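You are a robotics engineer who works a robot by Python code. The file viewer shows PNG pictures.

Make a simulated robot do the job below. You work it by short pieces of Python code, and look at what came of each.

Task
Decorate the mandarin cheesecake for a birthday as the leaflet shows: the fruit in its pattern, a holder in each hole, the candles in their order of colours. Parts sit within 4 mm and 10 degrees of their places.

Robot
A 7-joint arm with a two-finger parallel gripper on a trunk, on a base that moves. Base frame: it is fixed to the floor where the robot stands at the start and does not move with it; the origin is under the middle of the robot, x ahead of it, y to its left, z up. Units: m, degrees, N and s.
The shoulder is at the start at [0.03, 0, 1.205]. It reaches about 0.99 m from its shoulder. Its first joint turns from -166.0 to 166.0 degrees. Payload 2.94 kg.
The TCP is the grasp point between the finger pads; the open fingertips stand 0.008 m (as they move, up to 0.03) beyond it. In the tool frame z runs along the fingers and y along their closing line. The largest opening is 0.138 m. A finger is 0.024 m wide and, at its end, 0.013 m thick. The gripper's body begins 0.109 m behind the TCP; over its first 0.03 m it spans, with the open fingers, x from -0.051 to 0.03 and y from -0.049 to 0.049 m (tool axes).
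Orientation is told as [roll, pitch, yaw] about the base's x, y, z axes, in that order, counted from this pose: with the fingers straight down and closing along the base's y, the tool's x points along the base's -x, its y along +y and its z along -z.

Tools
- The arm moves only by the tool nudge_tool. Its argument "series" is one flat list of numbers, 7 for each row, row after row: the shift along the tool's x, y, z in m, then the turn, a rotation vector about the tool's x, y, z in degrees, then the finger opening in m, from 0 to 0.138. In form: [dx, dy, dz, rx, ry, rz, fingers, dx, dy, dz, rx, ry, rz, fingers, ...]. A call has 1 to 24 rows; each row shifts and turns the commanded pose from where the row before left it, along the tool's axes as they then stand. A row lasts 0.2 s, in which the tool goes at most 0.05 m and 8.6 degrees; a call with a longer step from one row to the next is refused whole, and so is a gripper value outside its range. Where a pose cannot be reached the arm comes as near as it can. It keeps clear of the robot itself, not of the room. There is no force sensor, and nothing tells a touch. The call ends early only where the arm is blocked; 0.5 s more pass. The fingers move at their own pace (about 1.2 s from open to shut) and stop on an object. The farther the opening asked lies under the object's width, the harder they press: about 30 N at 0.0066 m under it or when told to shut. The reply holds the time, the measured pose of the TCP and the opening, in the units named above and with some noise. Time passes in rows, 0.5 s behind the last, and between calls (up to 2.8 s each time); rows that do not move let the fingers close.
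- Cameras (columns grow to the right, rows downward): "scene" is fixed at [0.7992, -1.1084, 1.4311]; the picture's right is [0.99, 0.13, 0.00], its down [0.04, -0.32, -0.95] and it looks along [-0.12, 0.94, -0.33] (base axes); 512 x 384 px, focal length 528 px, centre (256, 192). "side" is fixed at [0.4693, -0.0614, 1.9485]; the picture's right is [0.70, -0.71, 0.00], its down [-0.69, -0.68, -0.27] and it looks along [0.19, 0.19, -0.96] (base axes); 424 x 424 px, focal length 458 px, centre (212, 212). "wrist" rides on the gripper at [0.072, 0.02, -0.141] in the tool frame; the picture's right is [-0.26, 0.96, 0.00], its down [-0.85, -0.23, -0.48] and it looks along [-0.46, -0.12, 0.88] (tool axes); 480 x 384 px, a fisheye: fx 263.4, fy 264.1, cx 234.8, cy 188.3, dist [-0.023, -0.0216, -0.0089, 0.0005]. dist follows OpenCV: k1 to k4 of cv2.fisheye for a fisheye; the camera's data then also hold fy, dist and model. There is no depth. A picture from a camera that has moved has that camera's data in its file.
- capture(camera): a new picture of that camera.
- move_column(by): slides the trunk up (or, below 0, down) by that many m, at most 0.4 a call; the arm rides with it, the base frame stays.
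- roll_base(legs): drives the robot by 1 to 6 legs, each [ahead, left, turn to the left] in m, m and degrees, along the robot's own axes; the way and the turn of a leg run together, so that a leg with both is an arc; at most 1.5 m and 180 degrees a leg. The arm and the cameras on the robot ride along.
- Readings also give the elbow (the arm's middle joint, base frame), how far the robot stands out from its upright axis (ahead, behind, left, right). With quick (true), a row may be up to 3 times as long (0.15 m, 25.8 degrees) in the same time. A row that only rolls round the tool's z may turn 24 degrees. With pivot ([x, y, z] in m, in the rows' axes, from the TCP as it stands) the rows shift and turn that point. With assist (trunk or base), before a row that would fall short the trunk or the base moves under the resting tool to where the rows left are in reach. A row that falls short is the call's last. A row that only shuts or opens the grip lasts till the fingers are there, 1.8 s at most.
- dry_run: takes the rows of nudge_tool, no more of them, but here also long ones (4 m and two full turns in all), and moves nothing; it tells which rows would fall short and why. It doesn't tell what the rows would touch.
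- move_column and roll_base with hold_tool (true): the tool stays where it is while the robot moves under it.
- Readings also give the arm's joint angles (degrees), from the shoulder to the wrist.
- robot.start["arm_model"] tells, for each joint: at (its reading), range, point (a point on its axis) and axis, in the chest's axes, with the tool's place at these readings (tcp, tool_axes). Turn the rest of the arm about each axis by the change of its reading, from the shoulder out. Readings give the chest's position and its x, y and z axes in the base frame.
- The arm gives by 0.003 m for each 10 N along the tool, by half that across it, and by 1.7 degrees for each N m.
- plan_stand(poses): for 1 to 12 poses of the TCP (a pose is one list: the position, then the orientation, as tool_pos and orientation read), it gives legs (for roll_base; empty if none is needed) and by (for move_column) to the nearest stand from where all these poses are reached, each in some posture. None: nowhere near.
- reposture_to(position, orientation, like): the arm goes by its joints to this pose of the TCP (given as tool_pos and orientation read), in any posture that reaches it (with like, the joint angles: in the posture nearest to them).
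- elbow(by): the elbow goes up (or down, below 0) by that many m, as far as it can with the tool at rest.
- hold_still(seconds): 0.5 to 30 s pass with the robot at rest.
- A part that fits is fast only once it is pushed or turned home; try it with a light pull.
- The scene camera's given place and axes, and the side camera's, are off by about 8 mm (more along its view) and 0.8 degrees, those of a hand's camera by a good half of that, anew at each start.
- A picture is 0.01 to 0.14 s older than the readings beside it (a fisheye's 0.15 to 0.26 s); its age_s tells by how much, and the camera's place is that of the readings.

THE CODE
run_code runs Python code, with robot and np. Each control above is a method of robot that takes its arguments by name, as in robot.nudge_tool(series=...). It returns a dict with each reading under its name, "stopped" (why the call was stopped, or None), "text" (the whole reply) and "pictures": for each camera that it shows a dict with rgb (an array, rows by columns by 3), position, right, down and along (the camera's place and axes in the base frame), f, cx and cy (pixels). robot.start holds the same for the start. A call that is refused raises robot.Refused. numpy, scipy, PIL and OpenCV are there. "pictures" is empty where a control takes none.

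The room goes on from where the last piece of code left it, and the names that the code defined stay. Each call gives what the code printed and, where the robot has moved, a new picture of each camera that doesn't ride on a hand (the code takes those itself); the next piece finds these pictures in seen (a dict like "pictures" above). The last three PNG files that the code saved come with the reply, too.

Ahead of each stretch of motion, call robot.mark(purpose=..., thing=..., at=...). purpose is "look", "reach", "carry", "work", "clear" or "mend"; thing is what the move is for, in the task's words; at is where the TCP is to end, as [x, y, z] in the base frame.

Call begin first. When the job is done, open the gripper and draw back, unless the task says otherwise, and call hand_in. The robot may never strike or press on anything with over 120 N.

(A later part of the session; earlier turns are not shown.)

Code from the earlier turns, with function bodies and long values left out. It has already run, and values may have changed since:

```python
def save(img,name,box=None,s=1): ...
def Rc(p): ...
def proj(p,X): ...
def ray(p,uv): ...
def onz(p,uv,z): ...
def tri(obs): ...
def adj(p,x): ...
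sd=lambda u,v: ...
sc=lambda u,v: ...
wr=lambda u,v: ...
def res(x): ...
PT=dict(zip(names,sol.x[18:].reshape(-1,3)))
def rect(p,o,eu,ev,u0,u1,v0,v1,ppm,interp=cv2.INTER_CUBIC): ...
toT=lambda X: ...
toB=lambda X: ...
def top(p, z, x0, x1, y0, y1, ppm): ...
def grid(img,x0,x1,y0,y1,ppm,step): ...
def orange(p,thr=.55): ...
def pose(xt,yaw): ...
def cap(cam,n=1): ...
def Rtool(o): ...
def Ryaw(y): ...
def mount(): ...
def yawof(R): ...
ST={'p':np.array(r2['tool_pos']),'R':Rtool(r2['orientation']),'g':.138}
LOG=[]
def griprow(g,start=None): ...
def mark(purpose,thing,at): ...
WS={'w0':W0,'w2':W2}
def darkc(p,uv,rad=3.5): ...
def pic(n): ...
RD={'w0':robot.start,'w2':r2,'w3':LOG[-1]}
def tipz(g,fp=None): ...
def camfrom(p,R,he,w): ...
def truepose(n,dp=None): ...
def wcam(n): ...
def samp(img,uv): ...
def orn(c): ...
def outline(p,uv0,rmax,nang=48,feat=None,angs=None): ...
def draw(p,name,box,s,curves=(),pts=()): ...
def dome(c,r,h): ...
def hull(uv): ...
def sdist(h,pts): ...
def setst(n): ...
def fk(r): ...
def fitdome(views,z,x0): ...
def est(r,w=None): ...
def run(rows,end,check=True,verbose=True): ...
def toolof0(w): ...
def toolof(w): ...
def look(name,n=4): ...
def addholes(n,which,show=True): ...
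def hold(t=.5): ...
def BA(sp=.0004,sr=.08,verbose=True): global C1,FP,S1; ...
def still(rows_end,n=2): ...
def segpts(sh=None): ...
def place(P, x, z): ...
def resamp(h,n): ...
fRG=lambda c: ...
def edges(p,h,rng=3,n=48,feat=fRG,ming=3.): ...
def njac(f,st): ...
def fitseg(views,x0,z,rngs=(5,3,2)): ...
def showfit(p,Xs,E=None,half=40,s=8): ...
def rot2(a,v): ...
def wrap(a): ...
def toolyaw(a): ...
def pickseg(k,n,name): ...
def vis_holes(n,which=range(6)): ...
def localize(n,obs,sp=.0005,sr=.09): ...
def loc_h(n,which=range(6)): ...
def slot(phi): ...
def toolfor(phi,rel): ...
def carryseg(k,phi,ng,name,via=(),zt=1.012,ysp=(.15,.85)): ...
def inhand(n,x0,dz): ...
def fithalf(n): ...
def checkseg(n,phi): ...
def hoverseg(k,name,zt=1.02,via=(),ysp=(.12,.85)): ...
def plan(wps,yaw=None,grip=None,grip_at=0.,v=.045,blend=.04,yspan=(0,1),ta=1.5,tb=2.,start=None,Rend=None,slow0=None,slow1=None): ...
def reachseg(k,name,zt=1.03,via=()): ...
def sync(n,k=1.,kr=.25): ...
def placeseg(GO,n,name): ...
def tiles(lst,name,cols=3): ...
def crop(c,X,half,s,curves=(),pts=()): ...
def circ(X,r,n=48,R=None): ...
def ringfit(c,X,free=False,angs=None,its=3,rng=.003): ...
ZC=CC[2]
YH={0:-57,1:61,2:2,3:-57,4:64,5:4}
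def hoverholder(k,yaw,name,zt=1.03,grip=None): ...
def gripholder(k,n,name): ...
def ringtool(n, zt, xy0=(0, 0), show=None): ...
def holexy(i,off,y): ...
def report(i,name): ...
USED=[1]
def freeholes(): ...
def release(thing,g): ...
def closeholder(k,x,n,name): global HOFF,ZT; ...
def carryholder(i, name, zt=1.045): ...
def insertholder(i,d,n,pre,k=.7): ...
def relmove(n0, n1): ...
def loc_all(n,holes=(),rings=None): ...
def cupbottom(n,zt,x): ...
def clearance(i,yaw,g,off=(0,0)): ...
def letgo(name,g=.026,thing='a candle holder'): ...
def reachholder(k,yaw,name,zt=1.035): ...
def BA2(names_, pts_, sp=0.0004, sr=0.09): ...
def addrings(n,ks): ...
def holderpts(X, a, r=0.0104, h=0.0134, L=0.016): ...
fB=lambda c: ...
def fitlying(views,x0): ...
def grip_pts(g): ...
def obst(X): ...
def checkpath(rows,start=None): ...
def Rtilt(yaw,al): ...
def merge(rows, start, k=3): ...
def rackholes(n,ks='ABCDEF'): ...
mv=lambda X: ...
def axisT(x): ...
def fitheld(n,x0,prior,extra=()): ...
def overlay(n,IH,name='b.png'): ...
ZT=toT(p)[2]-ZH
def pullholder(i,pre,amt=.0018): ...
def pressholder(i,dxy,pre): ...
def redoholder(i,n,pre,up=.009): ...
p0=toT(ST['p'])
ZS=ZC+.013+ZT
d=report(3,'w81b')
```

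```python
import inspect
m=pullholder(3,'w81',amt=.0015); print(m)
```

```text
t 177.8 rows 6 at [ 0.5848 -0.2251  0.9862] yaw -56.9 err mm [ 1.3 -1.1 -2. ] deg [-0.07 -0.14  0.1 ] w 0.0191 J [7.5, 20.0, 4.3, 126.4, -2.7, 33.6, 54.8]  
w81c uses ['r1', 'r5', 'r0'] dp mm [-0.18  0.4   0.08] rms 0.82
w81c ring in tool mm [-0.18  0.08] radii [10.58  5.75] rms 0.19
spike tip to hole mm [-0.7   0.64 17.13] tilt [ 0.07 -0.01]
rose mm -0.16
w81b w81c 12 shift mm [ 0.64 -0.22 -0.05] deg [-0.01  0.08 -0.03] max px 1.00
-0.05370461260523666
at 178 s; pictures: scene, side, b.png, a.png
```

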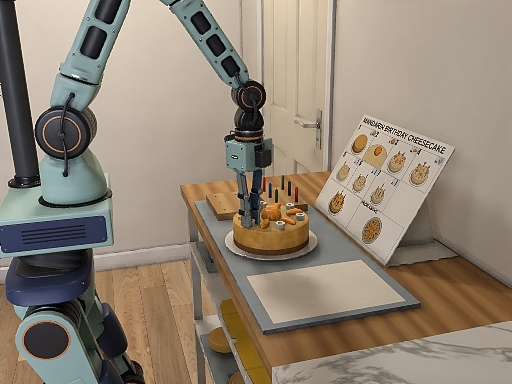

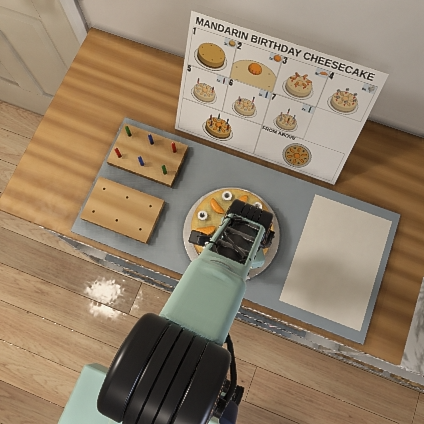

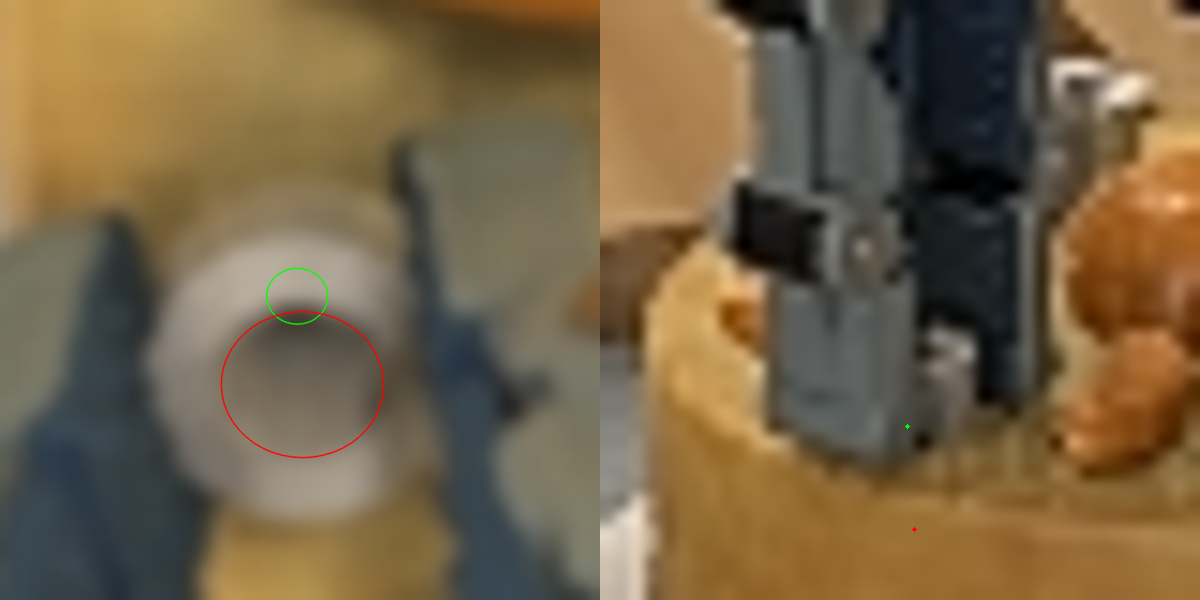

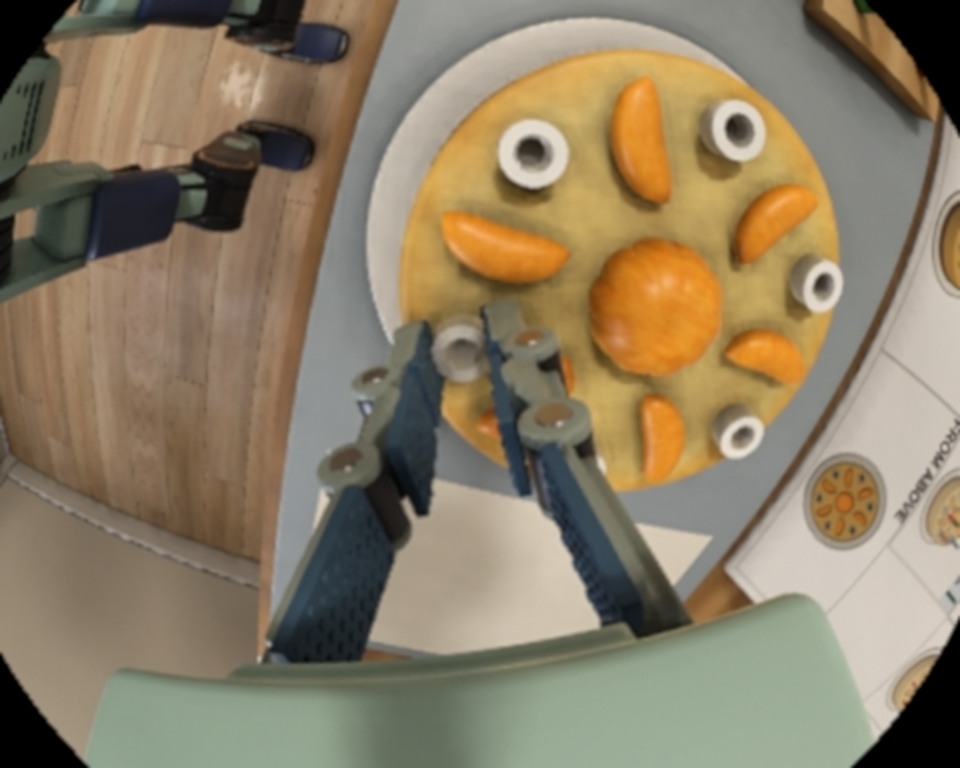

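```python
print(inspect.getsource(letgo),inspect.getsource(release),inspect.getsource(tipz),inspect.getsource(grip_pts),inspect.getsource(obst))
letgo('w83'); print(USED)
save(wcam('w83')['rgb'],'a.png',None,2)
for k in sorted(PT): print(k,toT(PT[k]).round(4))
```

```text
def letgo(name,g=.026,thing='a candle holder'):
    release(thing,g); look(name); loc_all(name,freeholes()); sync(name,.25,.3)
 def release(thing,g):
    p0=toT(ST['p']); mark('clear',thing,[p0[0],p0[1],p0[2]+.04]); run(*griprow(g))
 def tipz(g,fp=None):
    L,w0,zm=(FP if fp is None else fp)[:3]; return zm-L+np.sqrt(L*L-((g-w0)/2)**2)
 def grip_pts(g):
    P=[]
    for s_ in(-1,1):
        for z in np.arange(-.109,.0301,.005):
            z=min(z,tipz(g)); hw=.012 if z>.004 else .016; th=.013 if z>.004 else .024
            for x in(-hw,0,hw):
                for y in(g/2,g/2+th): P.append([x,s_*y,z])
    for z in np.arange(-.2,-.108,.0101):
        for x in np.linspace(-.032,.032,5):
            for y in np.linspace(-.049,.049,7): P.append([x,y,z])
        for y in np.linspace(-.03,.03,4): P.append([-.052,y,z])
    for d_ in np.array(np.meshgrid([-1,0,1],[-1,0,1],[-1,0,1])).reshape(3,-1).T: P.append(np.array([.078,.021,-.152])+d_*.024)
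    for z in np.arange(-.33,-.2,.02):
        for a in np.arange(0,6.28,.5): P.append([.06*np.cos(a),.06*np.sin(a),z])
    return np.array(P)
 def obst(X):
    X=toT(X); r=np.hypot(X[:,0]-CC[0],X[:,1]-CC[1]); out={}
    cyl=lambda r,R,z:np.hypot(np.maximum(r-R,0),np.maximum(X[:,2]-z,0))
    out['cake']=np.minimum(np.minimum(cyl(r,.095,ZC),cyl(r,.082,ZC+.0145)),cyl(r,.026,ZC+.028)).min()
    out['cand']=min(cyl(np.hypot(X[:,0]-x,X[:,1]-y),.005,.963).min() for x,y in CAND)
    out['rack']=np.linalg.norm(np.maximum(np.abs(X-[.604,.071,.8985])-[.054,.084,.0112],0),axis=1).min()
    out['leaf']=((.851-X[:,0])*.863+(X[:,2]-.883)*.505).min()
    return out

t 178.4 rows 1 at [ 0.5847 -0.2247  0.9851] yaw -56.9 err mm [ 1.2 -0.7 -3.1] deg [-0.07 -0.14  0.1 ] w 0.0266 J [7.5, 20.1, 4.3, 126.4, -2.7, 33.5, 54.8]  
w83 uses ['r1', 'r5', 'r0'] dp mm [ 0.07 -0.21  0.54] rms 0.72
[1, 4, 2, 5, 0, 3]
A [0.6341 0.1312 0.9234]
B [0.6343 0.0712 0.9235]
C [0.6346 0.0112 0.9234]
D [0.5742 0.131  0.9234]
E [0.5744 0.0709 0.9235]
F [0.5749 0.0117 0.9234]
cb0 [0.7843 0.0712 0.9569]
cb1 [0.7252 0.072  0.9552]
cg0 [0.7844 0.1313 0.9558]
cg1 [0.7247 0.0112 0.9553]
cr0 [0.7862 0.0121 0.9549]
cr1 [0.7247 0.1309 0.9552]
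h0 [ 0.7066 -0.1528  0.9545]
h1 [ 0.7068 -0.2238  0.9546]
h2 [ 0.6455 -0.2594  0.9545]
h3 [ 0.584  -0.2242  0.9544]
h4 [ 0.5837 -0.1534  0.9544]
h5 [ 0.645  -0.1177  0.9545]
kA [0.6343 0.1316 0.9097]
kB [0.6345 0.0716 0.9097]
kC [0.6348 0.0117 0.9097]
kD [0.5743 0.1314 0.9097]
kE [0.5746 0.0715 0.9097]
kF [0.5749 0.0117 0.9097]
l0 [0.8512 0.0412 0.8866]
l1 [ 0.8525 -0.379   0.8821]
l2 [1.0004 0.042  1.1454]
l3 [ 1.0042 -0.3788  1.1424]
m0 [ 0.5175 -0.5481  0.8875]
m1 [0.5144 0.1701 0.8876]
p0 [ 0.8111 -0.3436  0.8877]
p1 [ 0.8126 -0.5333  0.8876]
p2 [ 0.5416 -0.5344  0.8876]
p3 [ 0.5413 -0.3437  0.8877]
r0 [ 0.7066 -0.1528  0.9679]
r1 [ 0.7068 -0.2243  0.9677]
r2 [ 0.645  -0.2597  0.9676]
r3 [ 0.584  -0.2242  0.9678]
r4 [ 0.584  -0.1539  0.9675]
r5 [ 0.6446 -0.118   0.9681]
at 178 s; pictures: scene, side, a.png
```

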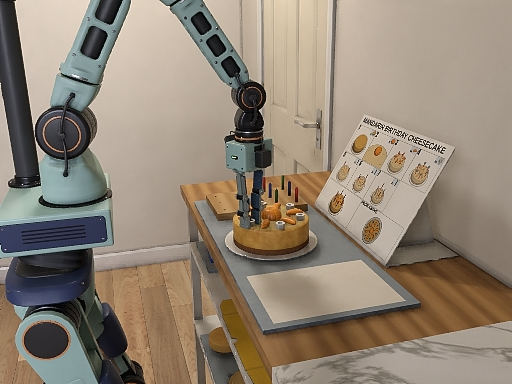

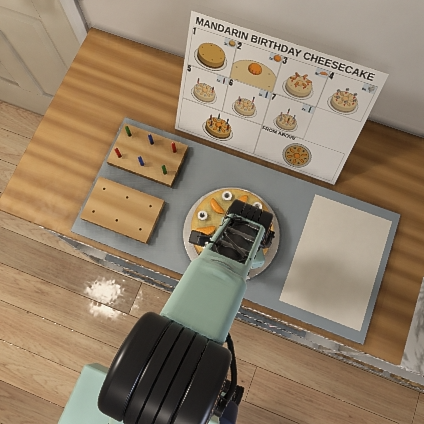

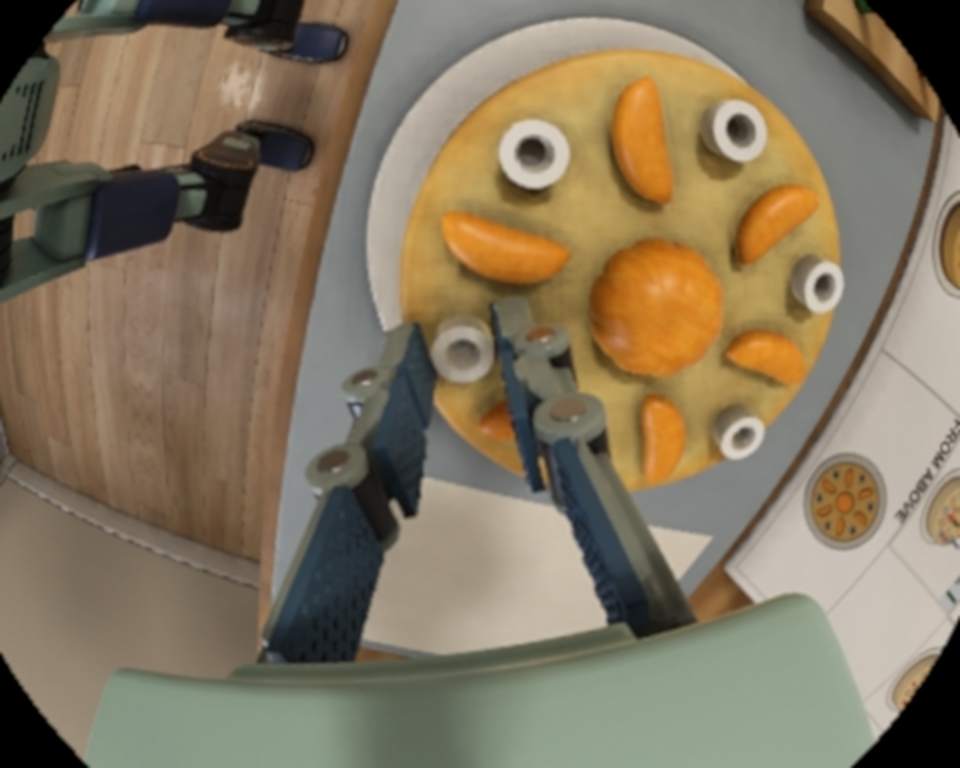

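```python
relmove('w81c','w83'); relmove('w81b','w83')
print(toT(truepose('w81b')[0]),toT(truepose('w81c')[0]),toT(truepose('w83')[0]),toT(ST['p']),ZT,ZC+.013+ZT)
for r in LOG[-5:]: print(r['time_s'],toT(np.array(r['tool_pos'])),r['joint angles'],toT(r['cmd']['p']))
print([ (n,toT(truepose(n)[0]).round(3).tolist(),round(yawof(truepose(n)[1]))) for n in WS])
```

```text
w81c w83 12 shift mm [ 0.1  -0.41 -0.67] deg [-0.03  0.09  0.08] max px 2.89
w81b w83 12 shift mm [ 0.9  -0.79 -0.96] deg [-0.03  0.13  0.08] max px 2.97
[ 0.5836 -0.2242  0.9867] [ 0.5845 -0.2247  0.9865] [ 0.5844 -0.2245  0.9857] [ 0.5837 -0.2241  0.9876] 0.019210723573093502 0.9867031343379845
172.5 [ 0.5842 -0.2235  0.9882] [7.7, 19.5, 4.6, 126.7, -2.9, 33.6, 55.1] [ 0.5835 -0.2239  0.9884]
174.8 [ 0.5834 -0.224   0.9995] [7.7, 18.1, 4.6, 126.3, -2.5, 35.6, 54.7] [ 0.5834 -0.2239  0.9987]
176.5 [ 0.5831 -0.2241  0.9862] [7.5, 20.3, 4.3, 126.2, -2.7, 33.6, 54.9] [ 0.5835 -0.224   0.9792]
177.8 [ 0.5854 -0.2253  0.9861] [7.5, 20.0, 4.3, 126.4, -2.7, 33.6, 54.8] [ 0.5835 -0.224   0.9882]
178.4 [ 0.5851 -0.2247  0.9847] [7.5, 20.1, 4.3, 126.4, -2.7, 33.5, 54.8] [ 0.5835 -0.224   0.9882]
[('w0', [0.433, -0.008, 1.176], -24), ('w2', [0.578, -0.034, 1.177], -1), ('w3', [0.609, -0.361, 0.985], 0), ('w4', [0.61, -0.35, 0.919], 0), ('w5', [0.611, -0.35, 0.92], 0), ('w6', [0.646, -0.189, 1.001], 0), ('w7', [0.646, -0.188, 0.999], 0), ('w8', [0.647, -0.189, 0.987], 0), ('w9', [0.801, -0.21, 0.955], 62), ('w10', [0.796, -0.207, 0.919], 67), ('w11', [0.674, -0.14, 0.995], 61), ('w12', [0.674, -0.14, 0.986], 60), ('w13', [0.794, -0.078, 0.946], 68), ('w14', [0.796, -0.078, 0.919], 68), ('w15', [0.617, -0.139, 0.993], 120), ('w16', [0.615, -0.137, 0.986], 121), ('w17', [0.798, -0.499, 0.923], 40), ('w18', [0.796, -0.5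, 0.919], 40), ('w19', [0.703, -0.188, 0.994], 2), ('w20', [0.704, -0.188, 0.986], 2), ('w21', [0.797, -0.273, 0.92], -50), ('w22', [0.797, -0.274, 0.919], -50), ('w23', [0.675, -0.239, 0.993], -59), ('w24', [0.676, -0.238, 0.986], -59), ('w25', [0.632, -0.487, 0.919], 0), ('w26', [0.632, -0.487, 0.919], 0), ('w27', [0.587, -0.19, 0.994], 1), ('w28', [0.587, -0.188, 0.986], 2), ('w29', [0.733, -0.46, 0.92], 17), ('w30', [0.733, -0.459, 0.919], 17), ('w31', [0.617, -0.235, 0.995], 62), ('w32', [0.617, -0.238, 0.986], 61), ('w33', [0.575, 0.01, 0.96], 61), ('w34', [0.575, 0.012, 0.942], 61), ('w35', [0.706, -0.223, 1.012], 61), ('w36', [0.634, 0.009, 0.961], 61), ('w37', [0.635, 0.013, 0.942], 61), ('w38', [0.635, 0.013, 0.942], 61), ('w39', [0.636, 0.011, 0.949], 61), ('w40', [0.636, 0.01, 0.968], 61), ('w41', [0.707, -0.223, 1.014], 61), ('w42', [0.708, -0.223, 0.998], 61), ('w43', [0.707, -0.223, 0.986], 61), ('w44', [0.707, -0.224, 0.986], 61), ('w45', [0.708, -0.224, 0.986], 61), ('w46', [0.576, 0.071, 0.942], 64), ('w47', [0.575, 0.071, 0.942], 64), ('w48', [0.583, -0.155, 1.011], 64), ('w49a', [0.584, -0.155, 1.0], 64), ('w49b', [0.584, -0.154, 0.986], 64), ('w49c', [0.584, -0.155, 0.986], 64), ('w50', [0.584, -0.155, 0.986], 64), ('w51', [0.633, 0.072, 0.942], 2), ('w52', [0.633, 0.071, 0.942], 2), ('w53', [0.645, -0.258, 1.01], 2), ('w54a', [0.644, -0.26, 0.999], 2), ('w54b', [0.644, -0.26, 0.986], 2), ('w54c', [0.644, -0.26, 0.986], 2), ('w55', [0.644, -0.26, 0.987], 2), ('w56', [0.573, 0.131, 0.943], 4), ('w57', [0.573, 0.131, 0.943], 4), ('w58', [0.642, -0.119, 1.01], 4), ('w59a', [0.642, -0.119, 0.999], 11), ('w59b', [0.642, -0.118, 0.987], 11), ('w59c', [0.642, -0.117, 0.988], 11), ('w59d', [0.642, -0.118, 0.989], 11), ('w60a', [0.642, -0.119, 0.999], 11), ('w60b',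 [0.642, -0.119, 0.986], 11), ('w60c', [0.642, -0.118, 0.987], 11), ('w61', [0.642, -0.12, 0.987], 11), ('w62', [0.634, 0.131, 0.941], -57), ('w63', [0.634, 0.131, 0.942], -57), ('w64', [0.707, -0.155, 1.01], -57), ('w65a', [0.707, -0.153, 0.999], -57), ('w65b', [0.707, -0.153, 0.986], -57), ('w65c', [0.707, -0.153, 0.986], -57), ('w66', [0.707, -0.153, 0.986], -57), ('w67', [0.606, -0.015, 0.957], -38), ('w68', [0.605, -0.012, 0.941], -38), ('w69', [0.605, -0.013, 0.941], -38), ('w70', [0.605, -0.013, 0.951], -38), ('w71', [0.556, 0.028, 0.955], -38), ('w72', [0.558, 0.025, 0.949], -38), ('w73', [0.559, 0.024, 0.945], -38), ('w74', [0.558, 0.026, 0.942], -38), ('w75', [0.56, 0.026, 0.939], -39), ('w76', [0.576, 0.01, 0.943], -57), ('w77', [0.575, 0.012, 0.943], -57), ('w78', [0.584, -0.226, 1.011], -57), ('w79a', [0.584, -0.223, 1.0], -57), ('w79b', [0.584, -0.224, 0.987], -57), ('w79c', [0.583, -0.224, 0.989], -57), ('w80a', [0.583, -0.224, 1.0], -57), ('w80b', [0.583, -0.224, 0.987], -57), ('w80c', [0.583, -0.224, 0.989], -57), ('w81a', [0.583, -0.224, 1.0], -57), ('w81b', [0.584, -0.224, 0.987], -57), ('w81c', [0.584, -0.225, 0.987], -57), ('w83', [0.584, -0.225, 0.986], -57)]
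at 178 s; pictures: none, as the robot has not moved
```

```python
for a,b in [('w43','w44'),('w44','w45'),('w49b','w49c'),('w49c','w50'),('w54b','w54c'),('w54c','w55'),('w59b','w59c'),('w60b','w60c'),('w60c','w61'),('w65b','w65c'),('w65c','w66'),('w79b','w79c'),('w80b','w80c'),('w81b','w81c'),('w81c','w83')]:
    try: relmove(a,b)
    except Exception as e: print(a,b,e)
    for n in (a,b):
        r=RD[n]; print('    ',n,r['time_s'],'err',(toT(est(r)[0]-r['cmd']['p'])*1e3).round(1),'cmd z',toT(r['cmd']['p'])[2].round(4),'true z',toT(truepose(n)[0])[2].round(4),r['joint angles'])
print(LOG[-1]['text']); print(LOG[-2]['text']); print(LOG[-3]['text'])
```

```text
w43 w44 12 shift mm [ 0.25 -0.03 -0.07] deg [ 0.14 -0.05 -0.11] max px 1.54
     w43 83.7 err [-0.2 -0.3  2.4] cmd z 0.9839 true z 0.9863 [26.7, 38.6, 32.5, 101.0, -26.5, 48.3, -44.0]
     w44 84.4 err [ 0.5  0.6 -1.2] cmd z 0.9873 true z 0.9863 [26.7, 38.6, 32.5, 101.0, -26.4, 48.4, -44.0]
w44 w45 12 shift mm [0.09 0.04 0.29] deg [ 0.  -0.1  0. ] max px 4.11
     w44 84.4 err [ 0.5  0.6 -1.2] cmd z 0.9873 true z 0.9863 [26.7, 38.6, 32.5, 101.0, -26.4, 48.4, -44.0]
     w45 85.0 err [ 0.6  0.7 -1. ] cmd z 0.9873 true z 0.9864 [26.7, 38.5, 32.5, 101.1, -26.4, 48.3, -44.0]
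w49b w49c 8 shift mm [ 0.35 -0.37 -1.21] deg [ 0.59 -0.23  0.11] max px 1.02
     w49b 96.1 err [ 0.3 -0.1  1.8] cmd z 0.9839 true z 0.9864 [23.3, 23.9, 34.7, 126.2, -23.2, 36.0, -36.7]
     w49c 96.8 err [ 0.  -0.3 -2.2] cmd z 0.9879 true z 0.9864 [23.7, 23.7, 34.9, 126.4, -22.8, 35.9, -37.2]
w49c w50 8 shift mm [ 0.21 -0.7  -1.26] deg [ 0.51 -0.4  -0.09] max px 1.74
     w49c 96.8 err [ 0.  -0.3 -2.2] cmd z 0.9879 true z 0.9864 [23.7, 23.7, 34.9, 126.4, -22.8, 35.9, -37.2]
     w50 97.4 err [ 0.2 -0.4 -2.1] cmd z 0.9879 true z 0.9864 [23.7, 23.7, 34.9, 126.4, -22.8, 35.8, -37.2]
w54b w54c 13 shift mm [-0.04 -0.01  0.02] deg [-0.01 -0.12 -0.03] max px 0.30
     w54b 108.5 err [ 0.4 -0.5  1.8] cmd z 0.9841 true z 0.9861 [22.1, 28.4, 17.3, 113.8, -12.5, 39.7, 0.0]
     w54c 109.2 err [ 0.8 -0.6 -1.1] cmd z 0.9875 true z 0.9864 [21.9, 28.2, 17.2, 113.8, -12.6, 39.8, 0.2]
w54c w55 13 shift mm [-0.19 -0.29  0.23] deg [ 0.02 -0.05 -0.03] max px 0.60
     w54c 109.2 err [ 0.8 -0.6 -1.1] cmd z 0.9875 true z 0.9864 [21.9, 28.2, 17.2, 113.8, -12.6, 39.8, 0.2]
     w55 109.8 err [ 0.7 -1.1 -1.1] cmd z 0.9875 true z 0.9866 [22.0, 28.2, 17.2, 113.8, -12.6, 39.8, 0.2]
w59b w59c 13 shift mm [ 0.05 -0.18 -0.19] deg [-0.01  0.01  0.02] max px 1.45
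     w59b 121.8 err [ 1.1 -0.1  2.5] cmd z 0.9842 true z 0.9867 [7.8, 28.9, 22.5, 114.0, -16.7, 40.0, 13.1]
     w59c 122.5 err [ 0.9 -0.3 -0.2] cmd z 0.9885 true z 0.9876 [7.9, 28.7, 22.7, 113.9, -16.5, 40.4, 12.8]
w60b w60c 13 shift mm [ 0.04 -0.09  0.19] deg [-0.02  0.17  0.01] max px 0.45
     w60b 126.4 err [1.1 0.9 4.9] cmd z 0.9815 true z 0.9864 [7.7, 29.0, 22.3, 113.8, -16.4, 40.1, 12.7]
     w60c 127.7 err [ 1.1  0.6 -2.1] cmd z 0.9886 true z 0.987 [7.9, 28.8, 22.4, 113.9, -16.2, 40.2, 12.5]
w60c w61 13 shift mm [-0.41 -0.79  0.63] deg [ 0.07  0.01 -0.02] max px 1.59
     w60c 127.7 err [ 1.1  0.6 -2.1] cmd z 0.9886 true z 0.987 [7.9, 28.8, 22.4, 113.9, -16.2, 40.2, 12.5]
     w61 128.4 err [ 0.7 -0.1 -1.7] cmd z 0.9886 true z 0.9874 [7.9, 28.8, 22.4, 113.9, -16.1, 40.3, 12.5]
w65b w65c 10 shift mm [-0.26  0.04  0.31] deg [-0.06 -0.4   0.08] max px 0.71
     w65b 139.9 err [0.3 0.  4.8] cmd z 0.981 true z 0.9863 [-1.0, 34.6, 6.2, 100.9, -5.1, 44.7, 65.7]
     w65c 141.0 err [-0.3  0.1 -2.5] cmd z 0.9884 true z 0.9863 [-1.0, 34.3, 6.2, 101.2, -5.0, 44.7, 65.7]
w65c w66 10 shift mm [-0.2   0.04  0.41] deg [-0.02 -0.16  0.04] max px 0.54
     w65c 141.0 err [-0.3  0.1 -2.5] cmd z 0.9884 true z 0.9863 [-1.0, 34.3, 6.2, 101.2, -5.0, 44.7, 65.7]
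     w66 141.6 err [-0.3  0.1 -2.4] cmd z 0.9884 true z 0.9865 [-1.0, 34.3, 6.2, 101.2, -5.0, 44.7, 65.7]
w79b w79c 12 shift mm [-0.38  0.33  1.85] deg [-0.05  0.01  0.04] max px 1.18
     w79b 167.1 err [ 0.6 -1.   4.7] cmd z 0.9819 true z 0.9868 [8.1, 20.0, 5.0, 126.5, -3.0, 33.4, 55.1]
     w79c 168.0 err [-0.1  0.7  0.4] cmd z 0.9889 true z 0.9894 [8.0, 19.6, 5.0, 126.4, -3.0, 34.0, 55.1]
w80b w80c 12 shift mm [-0.04 -0.13  1.39] deg [ 0.02 -0.03  0.02] max px 1.29
     w80b 171.4 err [0.1 0.2 5. ] cmd z 0.9812 true z 0.9866 [7.8, 20.1, 4.7, 126.5, -2.9, 33.4, 55.1]
     w80c 172.5 err [ 0.1 -0.4 -0.1] cmd z 0.9884 true z 0.9885 [7.7, 19.5, 4.6, 126.7, -2.9, 33.6, 55.1]
w81b w81c 12 shift mm [ 0.64 -0.22 -0.05] deg [-0.01  0.08 -0.03] max px 1.00
     w81b 176.5 err [-0.6 -0.3  7.1] cmd z 0.9792 true z 0.9867 [7.5, 20.3, 4.3, 126.2, -2.7, 33.6, 54.9]
     w81c 177.8 err [ 1.3 -1.1 -2. ] cmd z 0.9882 true z 0.9865 [7.5, 20.0, 4.3, 126.4, -2.7, 33.6, 54.8]
w81c w83 12 shift mm [ 0.1  -0.41 -0.67] deg [-0.03  0.09  0.08] max px 2.89
     w81c 177.8 err [ 1.3 -1.1 -2. ] cmd z 0.9882 true z 0.9865 [7.5, 20.0, 4.3, 126.4, -2.7, 33.6, 54.8]
     w83 178.4 err [ 1.2 -0.7 -3.1] cmd z 0.9882 true z 0.9857 [7.5, 20.1, 4.3, 126.4, -2.7, 33.5, 54.8]
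time_s: 178.4
tool_pos: [0.6261, 0.0291, 0.9847]
orientation: [0.1, -0.2, -33.2]
gripper_width: 0.0266
joint angles: [7.5, 20.1, 4.3, 126.4, -2.7, 33.5, 54.8]
elbow: [0.4162, -0.0508, 1.5302]
joints allow a turn about the tool's z of: [180.0, -280.0]
trunk travel left (down, up): [-0.425, 0.029]
robot x, y, heading: [0.2423, -0.1059, 22.8]
stands out: [0.463, 0.283, 0.283, 0.283]
chest position: [0.2406, -0.1063, 1.2038]
chest axes: [[0.9223, 0.3865, 0.0], [-0.3865, 0.9223, 0.0], [0.0, 0.0, 1.0]]
time_s: 177.8
tool_pos: [0.6266, 0.0286, 0.9861]
orientation: [0.1, -0.2, -33.2]
gripper_width: 0.0191
joint angles: [7.5, 20.0, 4.3, 126.4, -2.7, 33.6, 54.8]
elbow: [0.4162, -0.0502, 1.5321]
joints allow a turn about the tool's z of: [180.0, -280.0]
trunk travel left (down, up): [-0.425, 0.029]
robot x, y, heading: [0.2423, -0.1059, 22.8]
stands out: [0.463, 0.283, 0.283, 0.283]
chest position: [0.2405, -0.1064, 1.2038]
chest axes: [[0.9223, 0.3865, 0.0002], [-0.3865, 0.9223, 0.0], [-0.0002, 0.0, 1.0]]
time_s: 176.5
tool_pos: [0.624, 0.0288, 0.9862]
orientation: [0.1, -0.2, -33.2]
gripper_width: 0.0191
joint angles: [7.5, 20.3, 4.3, 126.2, -2.7, 33.6, 54.9]
elbow: [0.4168, -0.0515, 1.5297]
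joints allow a turn about the tool's z of: [180.0, -280.0]
trunk travel left (down, up): [-0.425, 0.029]
robot x, y, heading: [0.2423, -0.1059, 22.8]
stands out: [0.462, 0.283, 0.283, 0.283]
chest position: [0.238, -0.1071, 1.2044]
chest axes: [[0.9223, 0.3865, 0.0021], [-0.3865, 0.9223, -0.0002], [-0.002, -0.0007, 1.0]]
at 178 s; pictures: none, as the robot has not moved
```

```python
print(LOG[-1].keys())
for n in ['w42','w43','w44','w45','w49a','w49b','w49c','w50','w54a','w54b','w54c','w55','w59a','w59b','w59c','w59d','w60a','w60b','w60c','w61','w65a','w65b','w65c','w66','w79a','w79b','w79c','w80a','w80b','w80c','w81a','w81b','w81c','w83']:
    r=RD[n]; print(n,r['time_s'],'err',(toT(est(r)[0]-r['cmd']['p'])*1e3).round(1),'cmd z',toT(r['cmd']['p'])[2].round(4),'true z',toT(truepose(n)[0])[2].round(4),'chest',toT(np.array(r['chest position'])).round(4),np.array(r['chest axes'])[2][:2],r['trunk travel left (down, up)'])
```

```text
dict_keys(['stopped', 'text', 'time_s', 'tool_pos', 'orientation', 'gripper_width', 'joint angles', 'elbow', "joints allow a turn about the tool's z of", 'trunk travel left (down, up)', 'robot x, y, heading', 'stands out', 'chest position', 'chest axes', 'pictures', 'cmd'])
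w42 82.4 err [ 1.1  0.5 -0.5] cmd z 0.998 true z 0.9976 chest [ 0.1781 -0.1941  1.2046] [-0.0001  0.    ] [-0.425, 0.029]
w43 83.7 err [-0.2 -0.3  2.4] cmd z 0.9839 true z 0.9863 chest [ 0.1775 -0.1942  1.2047] [-0.0006 -0.0003] [-0.425, 0.029]
w44 84.4 err [ 0.5  0.6 -1.2] cmd z 0.9873 true z 0.9863 chest [ 0.178  -0.1942  1.2045] [-0.0001  0.    ] [-0.425, 0.029]
w45 85.0 err [ 0.6  0.7 -1. ] cmd z 0.9873 true z 0.9864 chest [ 0.1782 -0.1941  1.2046] [0. 0.] [-0.425, 0.029]
w49a 94.9 err [1.1 1.1 0.3] cmd z 0.9982 true z 0.9999 chest [ 0.178  -0.1942  1.2043] [-0.0001 -0.0001] [-0.425, 0.029]
w49b 96.1 err [ 0.3 -0.1  1.8] cmd z 0.9839 true z 0.9864 chest [ 0.1775 -0.1942  1.2045] [-0.0006 -0.0003] [-0.425, 0.029]
w49c 96.8 err [ 0.  -0.3 -2.2] cmd z 0.9879 true z 0.9864 chest [ 0.1781 -0.194   1.2041] [-0.0001  0.0001] [-0.425, 0.029]
w50 97.4 err [ 0.2 -0.4 -2.1] cmd z 0.9879 true z 0.9864 chest [ 0.1782 -0.1941  1.2043] [0.     0.0001] [-0.425, 0.029]
w54a 107.2 err [ 0.9 -0.3 -0.3] cmd z 0.9986 true z 0.999 chest [ 0.1782 -0.1942  1.2045] [0.0001 0.0001] [-0.425, 0.029]
w54b 108.5 err [ 0.4 -0.5  1.8] cmd z 0.9841 true z 0.9861 chest [ 0.1775 -0.1939  1.2046] [-0.0008  0.0001] [-0.425, 0.029]
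w54c 109.2 err [ 0.8 -0.6 -1.1] cmd z 0.9875 true z 0.9864 chest [ 0.1782 -0.194   1.2044] [0.     0.0001] [-0.425, 0.029]
w55 109.8 err [ 0.7 -1.1 -1.1] cmd z 0.9875 true z 0.9866 chest [ 0.1782 -0.1941  1.2044] [0. 0.] [-0.425, 0.029]
w59a 120.5 err [-0.4 -0.6  0.2] cmd z 0.9989 true z 0.9993 chest [ 0.1782 -0.1942  1.2042] [0.0001 0.    ] [-0.425, 0.029]
w59b 121.8 err [ 1.1 -0.1  2.5] cmd z 0.9842 true z 0.9867 chest [ 0.1778 -0.1941  1.2043] [-0.0003 -0.0001] [-0.425, 0.029]
w59c 122.5 err [ 0.9 -0.3 -0.2] cmd z 0.9885 true z 0.9876 chest [ 0.1783 -0.1941  1.2041] [0.0001 0.0001] [-0.425, 0.029]
w59d 123.0 err [ 0.2 -1.2  0.4] cmd z 0.9885 true z 0.9885 chest [ 0.1772 -0.1949  1.2052] [0.0002 0.0002] [-0.425, 0.029]
w60a 124.9 err [-0.  -0.5  0.3] cmd z 0.9985 true z 0.999 chest [ 0.177  -0.195   1.2052] [0.0001 0.0001] [-0.425, 0.029]
w60b 126.4 err [1.1 0.9 4.9] cmd z 0.9815 true z 0.9864 chest [ 0.1771 -0.1936  1.2049] [-0.0012 -0.0004] [-0.425, 0.029]
w60c 127.7 err [ 1.1  0.6 -2.1] cmd z 0.9886 true z 0.987 chest [ 0.1779 -0.1936  1.2044] [0.0001 0.0004] [-0.425, 0.029]
w61 128.4 err [ 0.7 -0.1 -1.7] cmd z 0.9886 true z 0.9874 chest [ 0.1777 -0.1938  1.2044] [0.     0.0001] [-0.425, 0.029]
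w65a 138.7 err [ 1.2 -0.6  1.1] cmd z 0.9978 true z 0.9992 chest [ 0.1777 -0.1938  1.2049] [0. 0.] [-0.425, 0.029]
w65b 139.9 err [0.3 0.  4.8] cmd z 0.981 true z 0.9863 chest [ 0.1767 -0.1947  1.2045] [-0.0014 -0.0008] [-0.425, 0.029]
w65c 141.0 err [-0.3  0.1 -2.5] cmd z 0.9884 true z 0.9863 chest [ 0.1773 -0.1949  1.2043] [0. 0.] [-0.425, 0.029]
w66 141.6 err [-0.3  0.1 -2.4] cmd z 0.9884 true z 0.9865 chest [ 0.1773 -0.1949  1.2044] [0. 0.] [-0.425, 0.029]
w79a 165.8 err [-0.2  1.2 -0.2] cmd z 0.9987 true z 1.0004 chest [ 0.1777 -0.1943  1.204 ] [0. 0.] [-0.425, 0.029]
w79b 167.1 err [ 0.6 -1.   4.7] cmd z 0.9819 true z 0.9868 chest [ 0.1779 -0.1955  1.2049] [-0.0006 -0.0003] [-0.425, 0.029]
w79c 168.0 err [-0.1  0.7  0.4] cmd z 0.9889 true z 0.9894 chest [ 0.1783 -0.1936  1.2037] [0. 0.] [-0.425, 0.029]
w80a 169.9 err [-0.5  0.6  0.5] cmd z 0.9987 true z 0.9998 chest [ 0.1783 -0.1936  1.2037] [0. 0.] [-0.425, 0.029]
w80b 171.4 err [0.1 0.2 5. ] cmd z 0.9812 true z 0.9866 chest [ 0.1773 -0.1932  1.2045] [-0.0012 -0.0004] [-0.425, 0.029]
w80c 172.5 err [ 0.1 -0.4 -0.1] cmd z 0.9884 true z 0.9885 chest [ 0.1775 -0.1946  1.204 ] [0.0004 0.    ] [-0.425, 0.029]
w81a 174.8 err [-0.6 -0.4  0.7] cmd z 0.9987 true z 0.9998 chest [ 0.1771 -0.1945  1.204 ] [0.0001 0.    ] [-0.425, 0.029]
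w81b 176.5 err [-0.6 -0.3  7.1] cmd z 0.9792 true z 0.9867 chest [ 0.175  -0.1936  1.2044] [-0.002  -0.0007] [-0.425, 0.029]
w81c 177.8 err [ 1.3 -1.1 -2. ] cmd z 0.9882 true z 0.9865 chest [ 0.1776 -0.194   1.2038] [-0.0002  0.    ] [-0.425, 0.029]
w83 178.4 err [ 1.2 -0.7 -3.1] cmd z 0.9882 true z 0.9857 chest [ 0.1777 -0.1939  1.2038] [0. 0.] [-0.425, 0.029]
at 178 s; pictures: none, as the robot has not moved
```

```python
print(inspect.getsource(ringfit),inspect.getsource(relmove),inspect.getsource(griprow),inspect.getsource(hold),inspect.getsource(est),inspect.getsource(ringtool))
for n in ['w81b','w81c','w83']:
    c=wcam(n); q=ringfit(c,PT['r3'],True); print(n,toT(q[0]).round(4),q[1:])
    p,R=truepose(n); print(' holder in tool',(R.T@(q[0]-p)*1e3).round(2))
errs=[(r['time_s'],(toT(est(r)[0]-r['cmd']['p'])*1e3).round(1),(toT(r['cmd']['p']-q['cmd']['p'])*1e3).round(1),np.array(r['chest axes'])[2][0],r['gripper_width']) for q,r in zip(LOG[:-1],LOG[1:]) if 'cmd' in r and 'cmd' in q]
for e in errs[-75:]: print(*e)
```

```text
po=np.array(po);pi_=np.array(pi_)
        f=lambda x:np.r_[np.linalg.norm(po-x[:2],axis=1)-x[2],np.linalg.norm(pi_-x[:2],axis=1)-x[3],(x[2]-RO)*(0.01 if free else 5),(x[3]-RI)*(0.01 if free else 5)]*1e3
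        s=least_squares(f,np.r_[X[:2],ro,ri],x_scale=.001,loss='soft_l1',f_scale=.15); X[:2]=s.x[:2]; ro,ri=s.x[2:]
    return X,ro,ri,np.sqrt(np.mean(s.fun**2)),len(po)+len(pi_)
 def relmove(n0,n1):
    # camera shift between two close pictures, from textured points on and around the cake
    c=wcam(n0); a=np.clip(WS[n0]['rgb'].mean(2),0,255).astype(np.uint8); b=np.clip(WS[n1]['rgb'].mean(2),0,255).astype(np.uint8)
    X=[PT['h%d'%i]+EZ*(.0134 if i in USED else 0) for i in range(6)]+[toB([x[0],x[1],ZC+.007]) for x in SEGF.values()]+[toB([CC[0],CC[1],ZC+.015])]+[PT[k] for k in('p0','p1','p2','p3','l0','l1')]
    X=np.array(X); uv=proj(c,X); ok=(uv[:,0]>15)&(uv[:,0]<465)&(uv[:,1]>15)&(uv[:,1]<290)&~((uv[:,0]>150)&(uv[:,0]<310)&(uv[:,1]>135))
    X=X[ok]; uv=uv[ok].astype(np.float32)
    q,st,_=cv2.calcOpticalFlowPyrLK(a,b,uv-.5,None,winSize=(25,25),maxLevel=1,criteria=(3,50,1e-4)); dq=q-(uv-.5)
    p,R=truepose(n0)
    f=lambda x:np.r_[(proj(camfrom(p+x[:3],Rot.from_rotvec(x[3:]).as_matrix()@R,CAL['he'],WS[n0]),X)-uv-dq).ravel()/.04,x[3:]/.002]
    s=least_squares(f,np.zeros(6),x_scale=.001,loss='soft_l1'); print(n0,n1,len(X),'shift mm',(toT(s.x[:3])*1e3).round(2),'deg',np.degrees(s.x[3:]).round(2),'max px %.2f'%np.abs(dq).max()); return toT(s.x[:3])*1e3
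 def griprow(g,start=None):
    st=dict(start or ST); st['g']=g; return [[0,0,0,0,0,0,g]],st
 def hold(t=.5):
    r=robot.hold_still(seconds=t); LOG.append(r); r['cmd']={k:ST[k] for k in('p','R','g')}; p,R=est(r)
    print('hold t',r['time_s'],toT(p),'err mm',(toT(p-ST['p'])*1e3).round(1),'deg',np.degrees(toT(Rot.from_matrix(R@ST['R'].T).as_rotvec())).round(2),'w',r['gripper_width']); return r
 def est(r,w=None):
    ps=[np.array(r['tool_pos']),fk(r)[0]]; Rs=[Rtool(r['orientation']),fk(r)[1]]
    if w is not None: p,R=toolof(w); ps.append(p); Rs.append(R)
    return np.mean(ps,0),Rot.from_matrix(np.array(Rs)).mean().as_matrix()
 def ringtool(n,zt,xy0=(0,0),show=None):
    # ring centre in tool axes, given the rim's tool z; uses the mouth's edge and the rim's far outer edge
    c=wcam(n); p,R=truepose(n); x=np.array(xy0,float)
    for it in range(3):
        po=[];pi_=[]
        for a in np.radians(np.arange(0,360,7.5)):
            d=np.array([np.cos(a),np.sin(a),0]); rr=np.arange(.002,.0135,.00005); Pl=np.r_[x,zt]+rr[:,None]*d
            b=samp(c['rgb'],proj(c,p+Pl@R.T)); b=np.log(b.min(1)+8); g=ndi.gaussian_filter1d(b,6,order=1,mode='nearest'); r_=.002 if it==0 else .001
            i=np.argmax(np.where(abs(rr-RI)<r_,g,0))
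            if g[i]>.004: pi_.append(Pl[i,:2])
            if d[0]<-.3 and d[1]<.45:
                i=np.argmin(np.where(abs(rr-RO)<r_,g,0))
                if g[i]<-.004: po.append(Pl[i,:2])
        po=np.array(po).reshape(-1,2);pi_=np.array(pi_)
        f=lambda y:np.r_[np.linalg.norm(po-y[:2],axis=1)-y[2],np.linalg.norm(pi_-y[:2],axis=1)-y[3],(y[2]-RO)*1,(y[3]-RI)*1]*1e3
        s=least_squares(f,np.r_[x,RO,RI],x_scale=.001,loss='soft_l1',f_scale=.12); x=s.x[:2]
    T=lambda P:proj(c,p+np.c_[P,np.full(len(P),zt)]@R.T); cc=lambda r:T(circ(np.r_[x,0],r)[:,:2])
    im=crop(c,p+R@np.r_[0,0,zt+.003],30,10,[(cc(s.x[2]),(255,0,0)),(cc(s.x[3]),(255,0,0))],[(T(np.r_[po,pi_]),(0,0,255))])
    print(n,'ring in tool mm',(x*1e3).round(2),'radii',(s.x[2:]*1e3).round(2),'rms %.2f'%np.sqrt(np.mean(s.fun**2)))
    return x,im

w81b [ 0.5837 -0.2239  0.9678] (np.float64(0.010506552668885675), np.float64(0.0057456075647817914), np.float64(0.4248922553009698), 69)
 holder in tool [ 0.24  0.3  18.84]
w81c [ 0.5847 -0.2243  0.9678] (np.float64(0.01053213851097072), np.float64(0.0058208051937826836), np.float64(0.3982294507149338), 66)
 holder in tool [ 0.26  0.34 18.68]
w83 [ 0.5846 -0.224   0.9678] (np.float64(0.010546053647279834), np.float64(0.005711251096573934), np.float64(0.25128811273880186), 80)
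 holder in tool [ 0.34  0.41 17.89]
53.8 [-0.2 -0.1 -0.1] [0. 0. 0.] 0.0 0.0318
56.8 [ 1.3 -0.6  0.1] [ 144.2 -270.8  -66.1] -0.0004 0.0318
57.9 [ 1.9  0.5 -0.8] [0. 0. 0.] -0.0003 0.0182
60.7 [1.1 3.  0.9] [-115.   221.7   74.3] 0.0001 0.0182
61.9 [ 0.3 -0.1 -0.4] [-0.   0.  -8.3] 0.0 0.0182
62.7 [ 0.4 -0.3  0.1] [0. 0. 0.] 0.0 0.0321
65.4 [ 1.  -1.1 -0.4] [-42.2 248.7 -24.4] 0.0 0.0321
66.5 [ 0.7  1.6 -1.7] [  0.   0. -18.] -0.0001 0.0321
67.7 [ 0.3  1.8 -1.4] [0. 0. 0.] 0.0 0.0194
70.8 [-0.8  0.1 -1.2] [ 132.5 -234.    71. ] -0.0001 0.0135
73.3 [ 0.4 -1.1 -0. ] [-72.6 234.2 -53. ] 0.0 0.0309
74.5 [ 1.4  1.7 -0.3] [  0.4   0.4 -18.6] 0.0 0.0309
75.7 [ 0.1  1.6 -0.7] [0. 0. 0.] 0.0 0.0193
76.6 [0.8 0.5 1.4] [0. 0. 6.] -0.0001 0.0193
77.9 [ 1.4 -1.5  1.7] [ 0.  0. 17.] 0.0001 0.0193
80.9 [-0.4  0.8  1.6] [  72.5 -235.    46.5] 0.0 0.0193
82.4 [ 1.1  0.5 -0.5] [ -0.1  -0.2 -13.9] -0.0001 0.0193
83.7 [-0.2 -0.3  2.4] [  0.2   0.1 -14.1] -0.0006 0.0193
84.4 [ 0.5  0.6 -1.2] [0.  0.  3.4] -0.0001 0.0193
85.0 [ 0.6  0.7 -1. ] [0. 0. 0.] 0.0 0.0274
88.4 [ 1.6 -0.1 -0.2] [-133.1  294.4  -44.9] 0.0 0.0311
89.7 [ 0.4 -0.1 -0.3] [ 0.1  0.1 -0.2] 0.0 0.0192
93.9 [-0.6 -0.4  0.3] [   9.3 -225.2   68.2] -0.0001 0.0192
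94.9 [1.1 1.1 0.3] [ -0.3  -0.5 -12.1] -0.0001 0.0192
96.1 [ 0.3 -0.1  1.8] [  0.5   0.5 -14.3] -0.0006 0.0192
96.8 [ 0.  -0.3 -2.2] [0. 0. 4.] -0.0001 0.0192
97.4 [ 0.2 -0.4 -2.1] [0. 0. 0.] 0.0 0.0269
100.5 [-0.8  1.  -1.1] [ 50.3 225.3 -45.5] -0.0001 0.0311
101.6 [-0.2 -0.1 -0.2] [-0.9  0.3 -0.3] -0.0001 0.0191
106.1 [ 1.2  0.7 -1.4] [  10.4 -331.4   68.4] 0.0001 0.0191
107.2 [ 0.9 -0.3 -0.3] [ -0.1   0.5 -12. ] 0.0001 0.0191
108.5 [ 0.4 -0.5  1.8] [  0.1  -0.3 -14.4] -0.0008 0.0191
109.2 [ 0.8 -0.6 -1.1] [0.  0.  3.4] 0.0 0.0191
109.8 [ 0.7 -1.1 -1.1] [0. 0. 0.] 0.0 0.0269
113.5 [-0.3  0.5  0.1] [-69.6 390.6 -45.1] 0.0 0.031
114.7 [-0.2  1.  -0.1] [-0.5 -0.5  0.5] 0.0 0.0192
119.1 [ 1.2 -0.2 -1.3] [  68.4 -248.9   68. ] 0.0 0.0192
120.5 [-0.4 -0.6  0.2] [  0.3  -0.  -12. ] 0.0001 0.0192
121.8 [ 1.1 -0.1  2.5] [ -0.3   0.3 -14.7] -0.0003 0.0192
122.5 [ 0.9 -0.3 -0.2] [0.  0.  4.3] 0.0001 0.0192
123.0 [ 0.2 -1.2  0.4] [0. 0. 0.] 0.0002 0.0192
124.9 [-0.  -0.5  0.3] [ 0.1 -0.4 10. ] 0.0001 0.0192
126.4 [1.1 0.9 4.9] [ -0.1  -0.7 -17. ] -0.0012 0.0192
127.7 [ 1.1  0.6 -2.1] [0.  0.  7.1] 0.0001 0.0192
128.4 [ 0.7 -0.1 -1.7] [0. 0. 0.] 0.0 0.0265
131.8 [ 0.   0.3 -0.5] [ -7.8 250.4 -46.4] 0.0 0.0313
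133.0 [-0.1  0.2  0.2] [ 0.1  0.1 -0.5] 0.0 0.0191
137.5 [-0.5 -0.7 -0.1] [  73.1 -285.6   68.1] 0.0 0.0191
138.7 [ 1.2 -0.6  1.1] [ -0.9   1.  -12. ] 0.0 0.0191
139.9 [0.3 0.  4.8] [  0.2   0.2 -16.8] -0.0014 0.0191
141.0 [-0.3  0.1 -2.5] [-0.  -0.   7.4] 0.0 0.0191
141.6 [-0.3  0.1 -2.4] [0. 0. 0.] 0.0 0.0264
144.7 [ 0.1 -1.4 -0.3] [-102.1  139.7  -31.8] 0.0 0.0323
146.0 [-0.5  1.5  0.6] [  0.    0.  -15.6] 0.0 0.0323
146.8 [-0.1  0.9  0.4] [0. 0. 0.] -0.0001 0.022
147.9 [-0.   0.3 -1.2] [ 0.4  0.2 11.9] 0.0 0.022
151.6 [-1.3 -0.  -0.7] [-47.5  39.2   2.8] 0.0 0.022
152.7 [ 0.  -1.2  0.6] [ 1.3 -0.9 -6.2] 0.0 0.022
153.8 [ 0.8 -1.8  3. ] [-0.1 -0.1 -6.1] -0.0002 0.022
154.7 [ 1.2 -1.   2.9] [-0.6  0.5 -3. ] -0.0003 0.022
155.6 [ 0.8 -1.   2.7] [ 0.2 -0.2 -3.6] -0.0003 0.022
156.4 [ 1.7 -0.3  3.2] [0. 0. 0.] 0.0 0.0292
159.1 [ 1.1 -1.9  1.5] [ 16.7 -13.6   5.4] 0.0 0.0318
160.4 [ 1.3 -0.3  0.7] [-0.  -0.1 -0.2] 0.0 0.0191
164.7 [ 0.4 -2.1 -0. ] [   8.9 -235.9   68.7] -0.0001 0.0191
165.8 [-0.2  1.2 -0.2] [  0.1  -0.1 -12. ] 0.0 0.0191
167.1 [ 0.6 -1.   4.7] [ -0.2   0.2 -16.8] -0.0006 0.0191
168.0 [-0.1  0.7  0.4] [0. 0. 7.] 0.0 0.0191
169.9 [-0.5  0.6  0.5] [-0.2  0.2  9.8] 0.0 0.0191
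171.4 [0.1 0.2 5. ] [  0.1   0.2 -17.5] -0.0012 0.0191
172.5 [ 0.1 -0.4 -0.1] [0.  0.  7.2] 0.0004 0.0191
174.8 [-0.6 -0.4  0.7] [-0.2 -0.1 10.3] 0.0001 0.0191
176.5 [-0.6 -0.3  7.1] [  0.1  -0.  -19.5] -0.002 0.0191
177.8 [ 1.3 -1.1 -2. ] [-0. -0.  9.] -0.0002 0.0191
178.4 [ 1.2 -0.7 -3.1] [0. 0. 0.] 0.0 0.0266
at 178 s; pictures: none, as the robot has not moved
```

```python
ST.update({k:RD['w83']['cmd'][k] for k in('p','R','g')}); p0=toT(ST['p']); print(p0,ST['g'])
mark('mend','a candle holder',[p0[0],p0[1],.987])
rows,e=plan([[p0[0],p0[1],.9870]],v=.0035,ta=.6,tb=1); rows,e=still((rows,e),1); r2_,e=griprow(.012,e)
run(rows+r2_,e); look('w84b'); loc_all('w84b'); relmove('w83','w84b'); print(toT(truepose('w84b')[0]),LOG[-1]['chest axes'])
c=wcam('w84b'); q=ringfit(c,PT['r3'],True); print(toT(q[0]).round(4),q[1:])
```

```text
[ 0.5835 -0.224   0.9882] 0.026
t 180.0 rows 3 at [ 0.5843 -0.2249  0.9851] yaw -56.9 err mm [ 0.9 -0.9 -1.9] deg [-0.08 -0.14  0.05] w 0.0193 J [7.4, 20.1, 4.2, 126.5, -2.7, 33.4, 54.9]  
w84b uses ['r1', 'r4', 'r5', 'r0'] dp mm [-0.02 -0.25  0.53] rms 0.59
w83 w84b 12 shift mm [-0.31 -0.14  0.02] deg [ 0.01 -0.06 -0.05] max px 0.82
[ 0.584  -0.2248  0.9859] [[0.9223, 0.3865, 0.0002], [-0.3865, 0.9223, 0.0], [-0.0002, -0.0001, 1.0]]
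[ 0.5842 -0.2243  0.9678] (np.float64(0.010565442494975754), np.float64(0.0057405595604265326), np.float64(0.4529177907003865), 73)
at 180 s; pictures: scene, side
```

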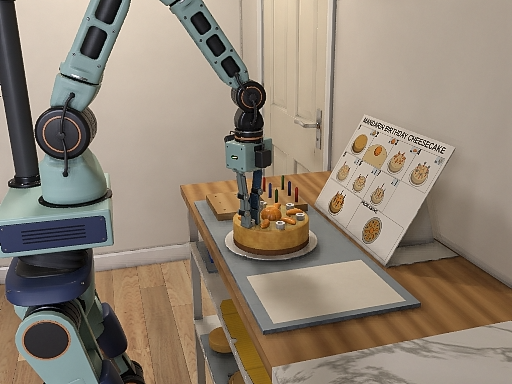

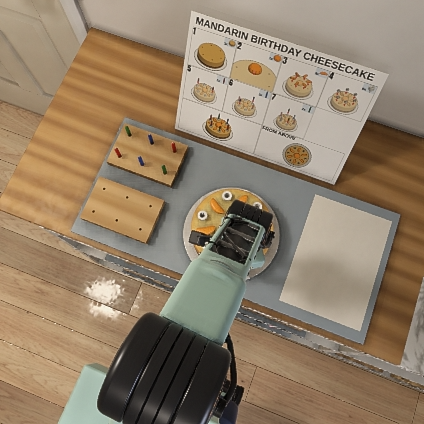

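```python
p0=toT(ST['p']); mark('work','a candle holder',[p0[0],p0[1],.987])
run(*still(plan([[p0[0],p0[1],.9881]],v=.0006,ta=.6,tb=1),2)); look('w84c'); loc_all('w84c'); relmove('w84b','w84c'); print(toT(truepose('w84c')[0]),LOG[-1]['chest axes'])
```

```text
t 181.1 rows 5 at [ 0.5852 -0.2246  0.9855] yaw -56.9 err mm [ 1.7 -0.7 -2.6] deg [-0.   -0.11  0.06] w 0.0193 J [7.5, 20.1, 4.3, 126.3, -2.6, 33.6, 54.8]  
w84c uses ['r1', 'r5', 'r0'] dp mm [0.04 0.2  0.15] rms 0.62
w84b w84c 12 shift mm [0.22 0.58 0.17] deg [ 0.01 -0.08 -0.1 ] max px 5.01
[ 0.5846 -0.2247  0.9859] [[0.9223, 0.3865, 0.0001], [-0.3865, 0.9223, -0.0001], [-0.0001, 0.0, 1.0]]
at 181 s; pictures: scene, side
```

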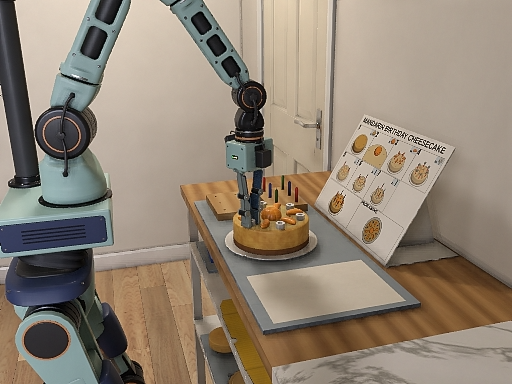

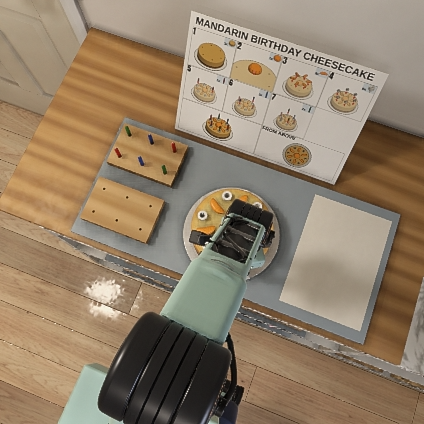

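```python
p0=toT(ST['p'])
run(*still(plan([[p0[0],p0[1],.9889]],v=.0008,ta=.6,tb=1),1)); look('w84d'); loc_all('w84d'); relmove('w84c','w84d'); print(toT(truepose('w84d')[0]),LOG[-1]['chest axes'])
```

```text
t 181.8 rows 3 at [ 0.5849 -0.2251  0.9871] yaw -56.9 err mm [ 1.4 -1.1 -1.8] deg [-0.09 -0.13  0.1 ] w 0.0193 J [7.4, 20.0, 4.2, 126.3, -2.7, 33.7, 54.8]  
w84d uses ['r1', 'r4', 'r5', 'r0'] dp mm [-0.24  0.26 -0.05] rms 0.63
w84c w84d 12 shift mm [ 0.52 -0.54  0.88] deg [0.02 0.18 0.13] max px 5.92
[ 0.5846 -0.2246  0.9873] [[0.9223, 0.3865, 0.0], [-0.3865, 0.9223, 0.0], [0.0, 0.0, 1.0]]
at 182 s; pictures: scene, side
```

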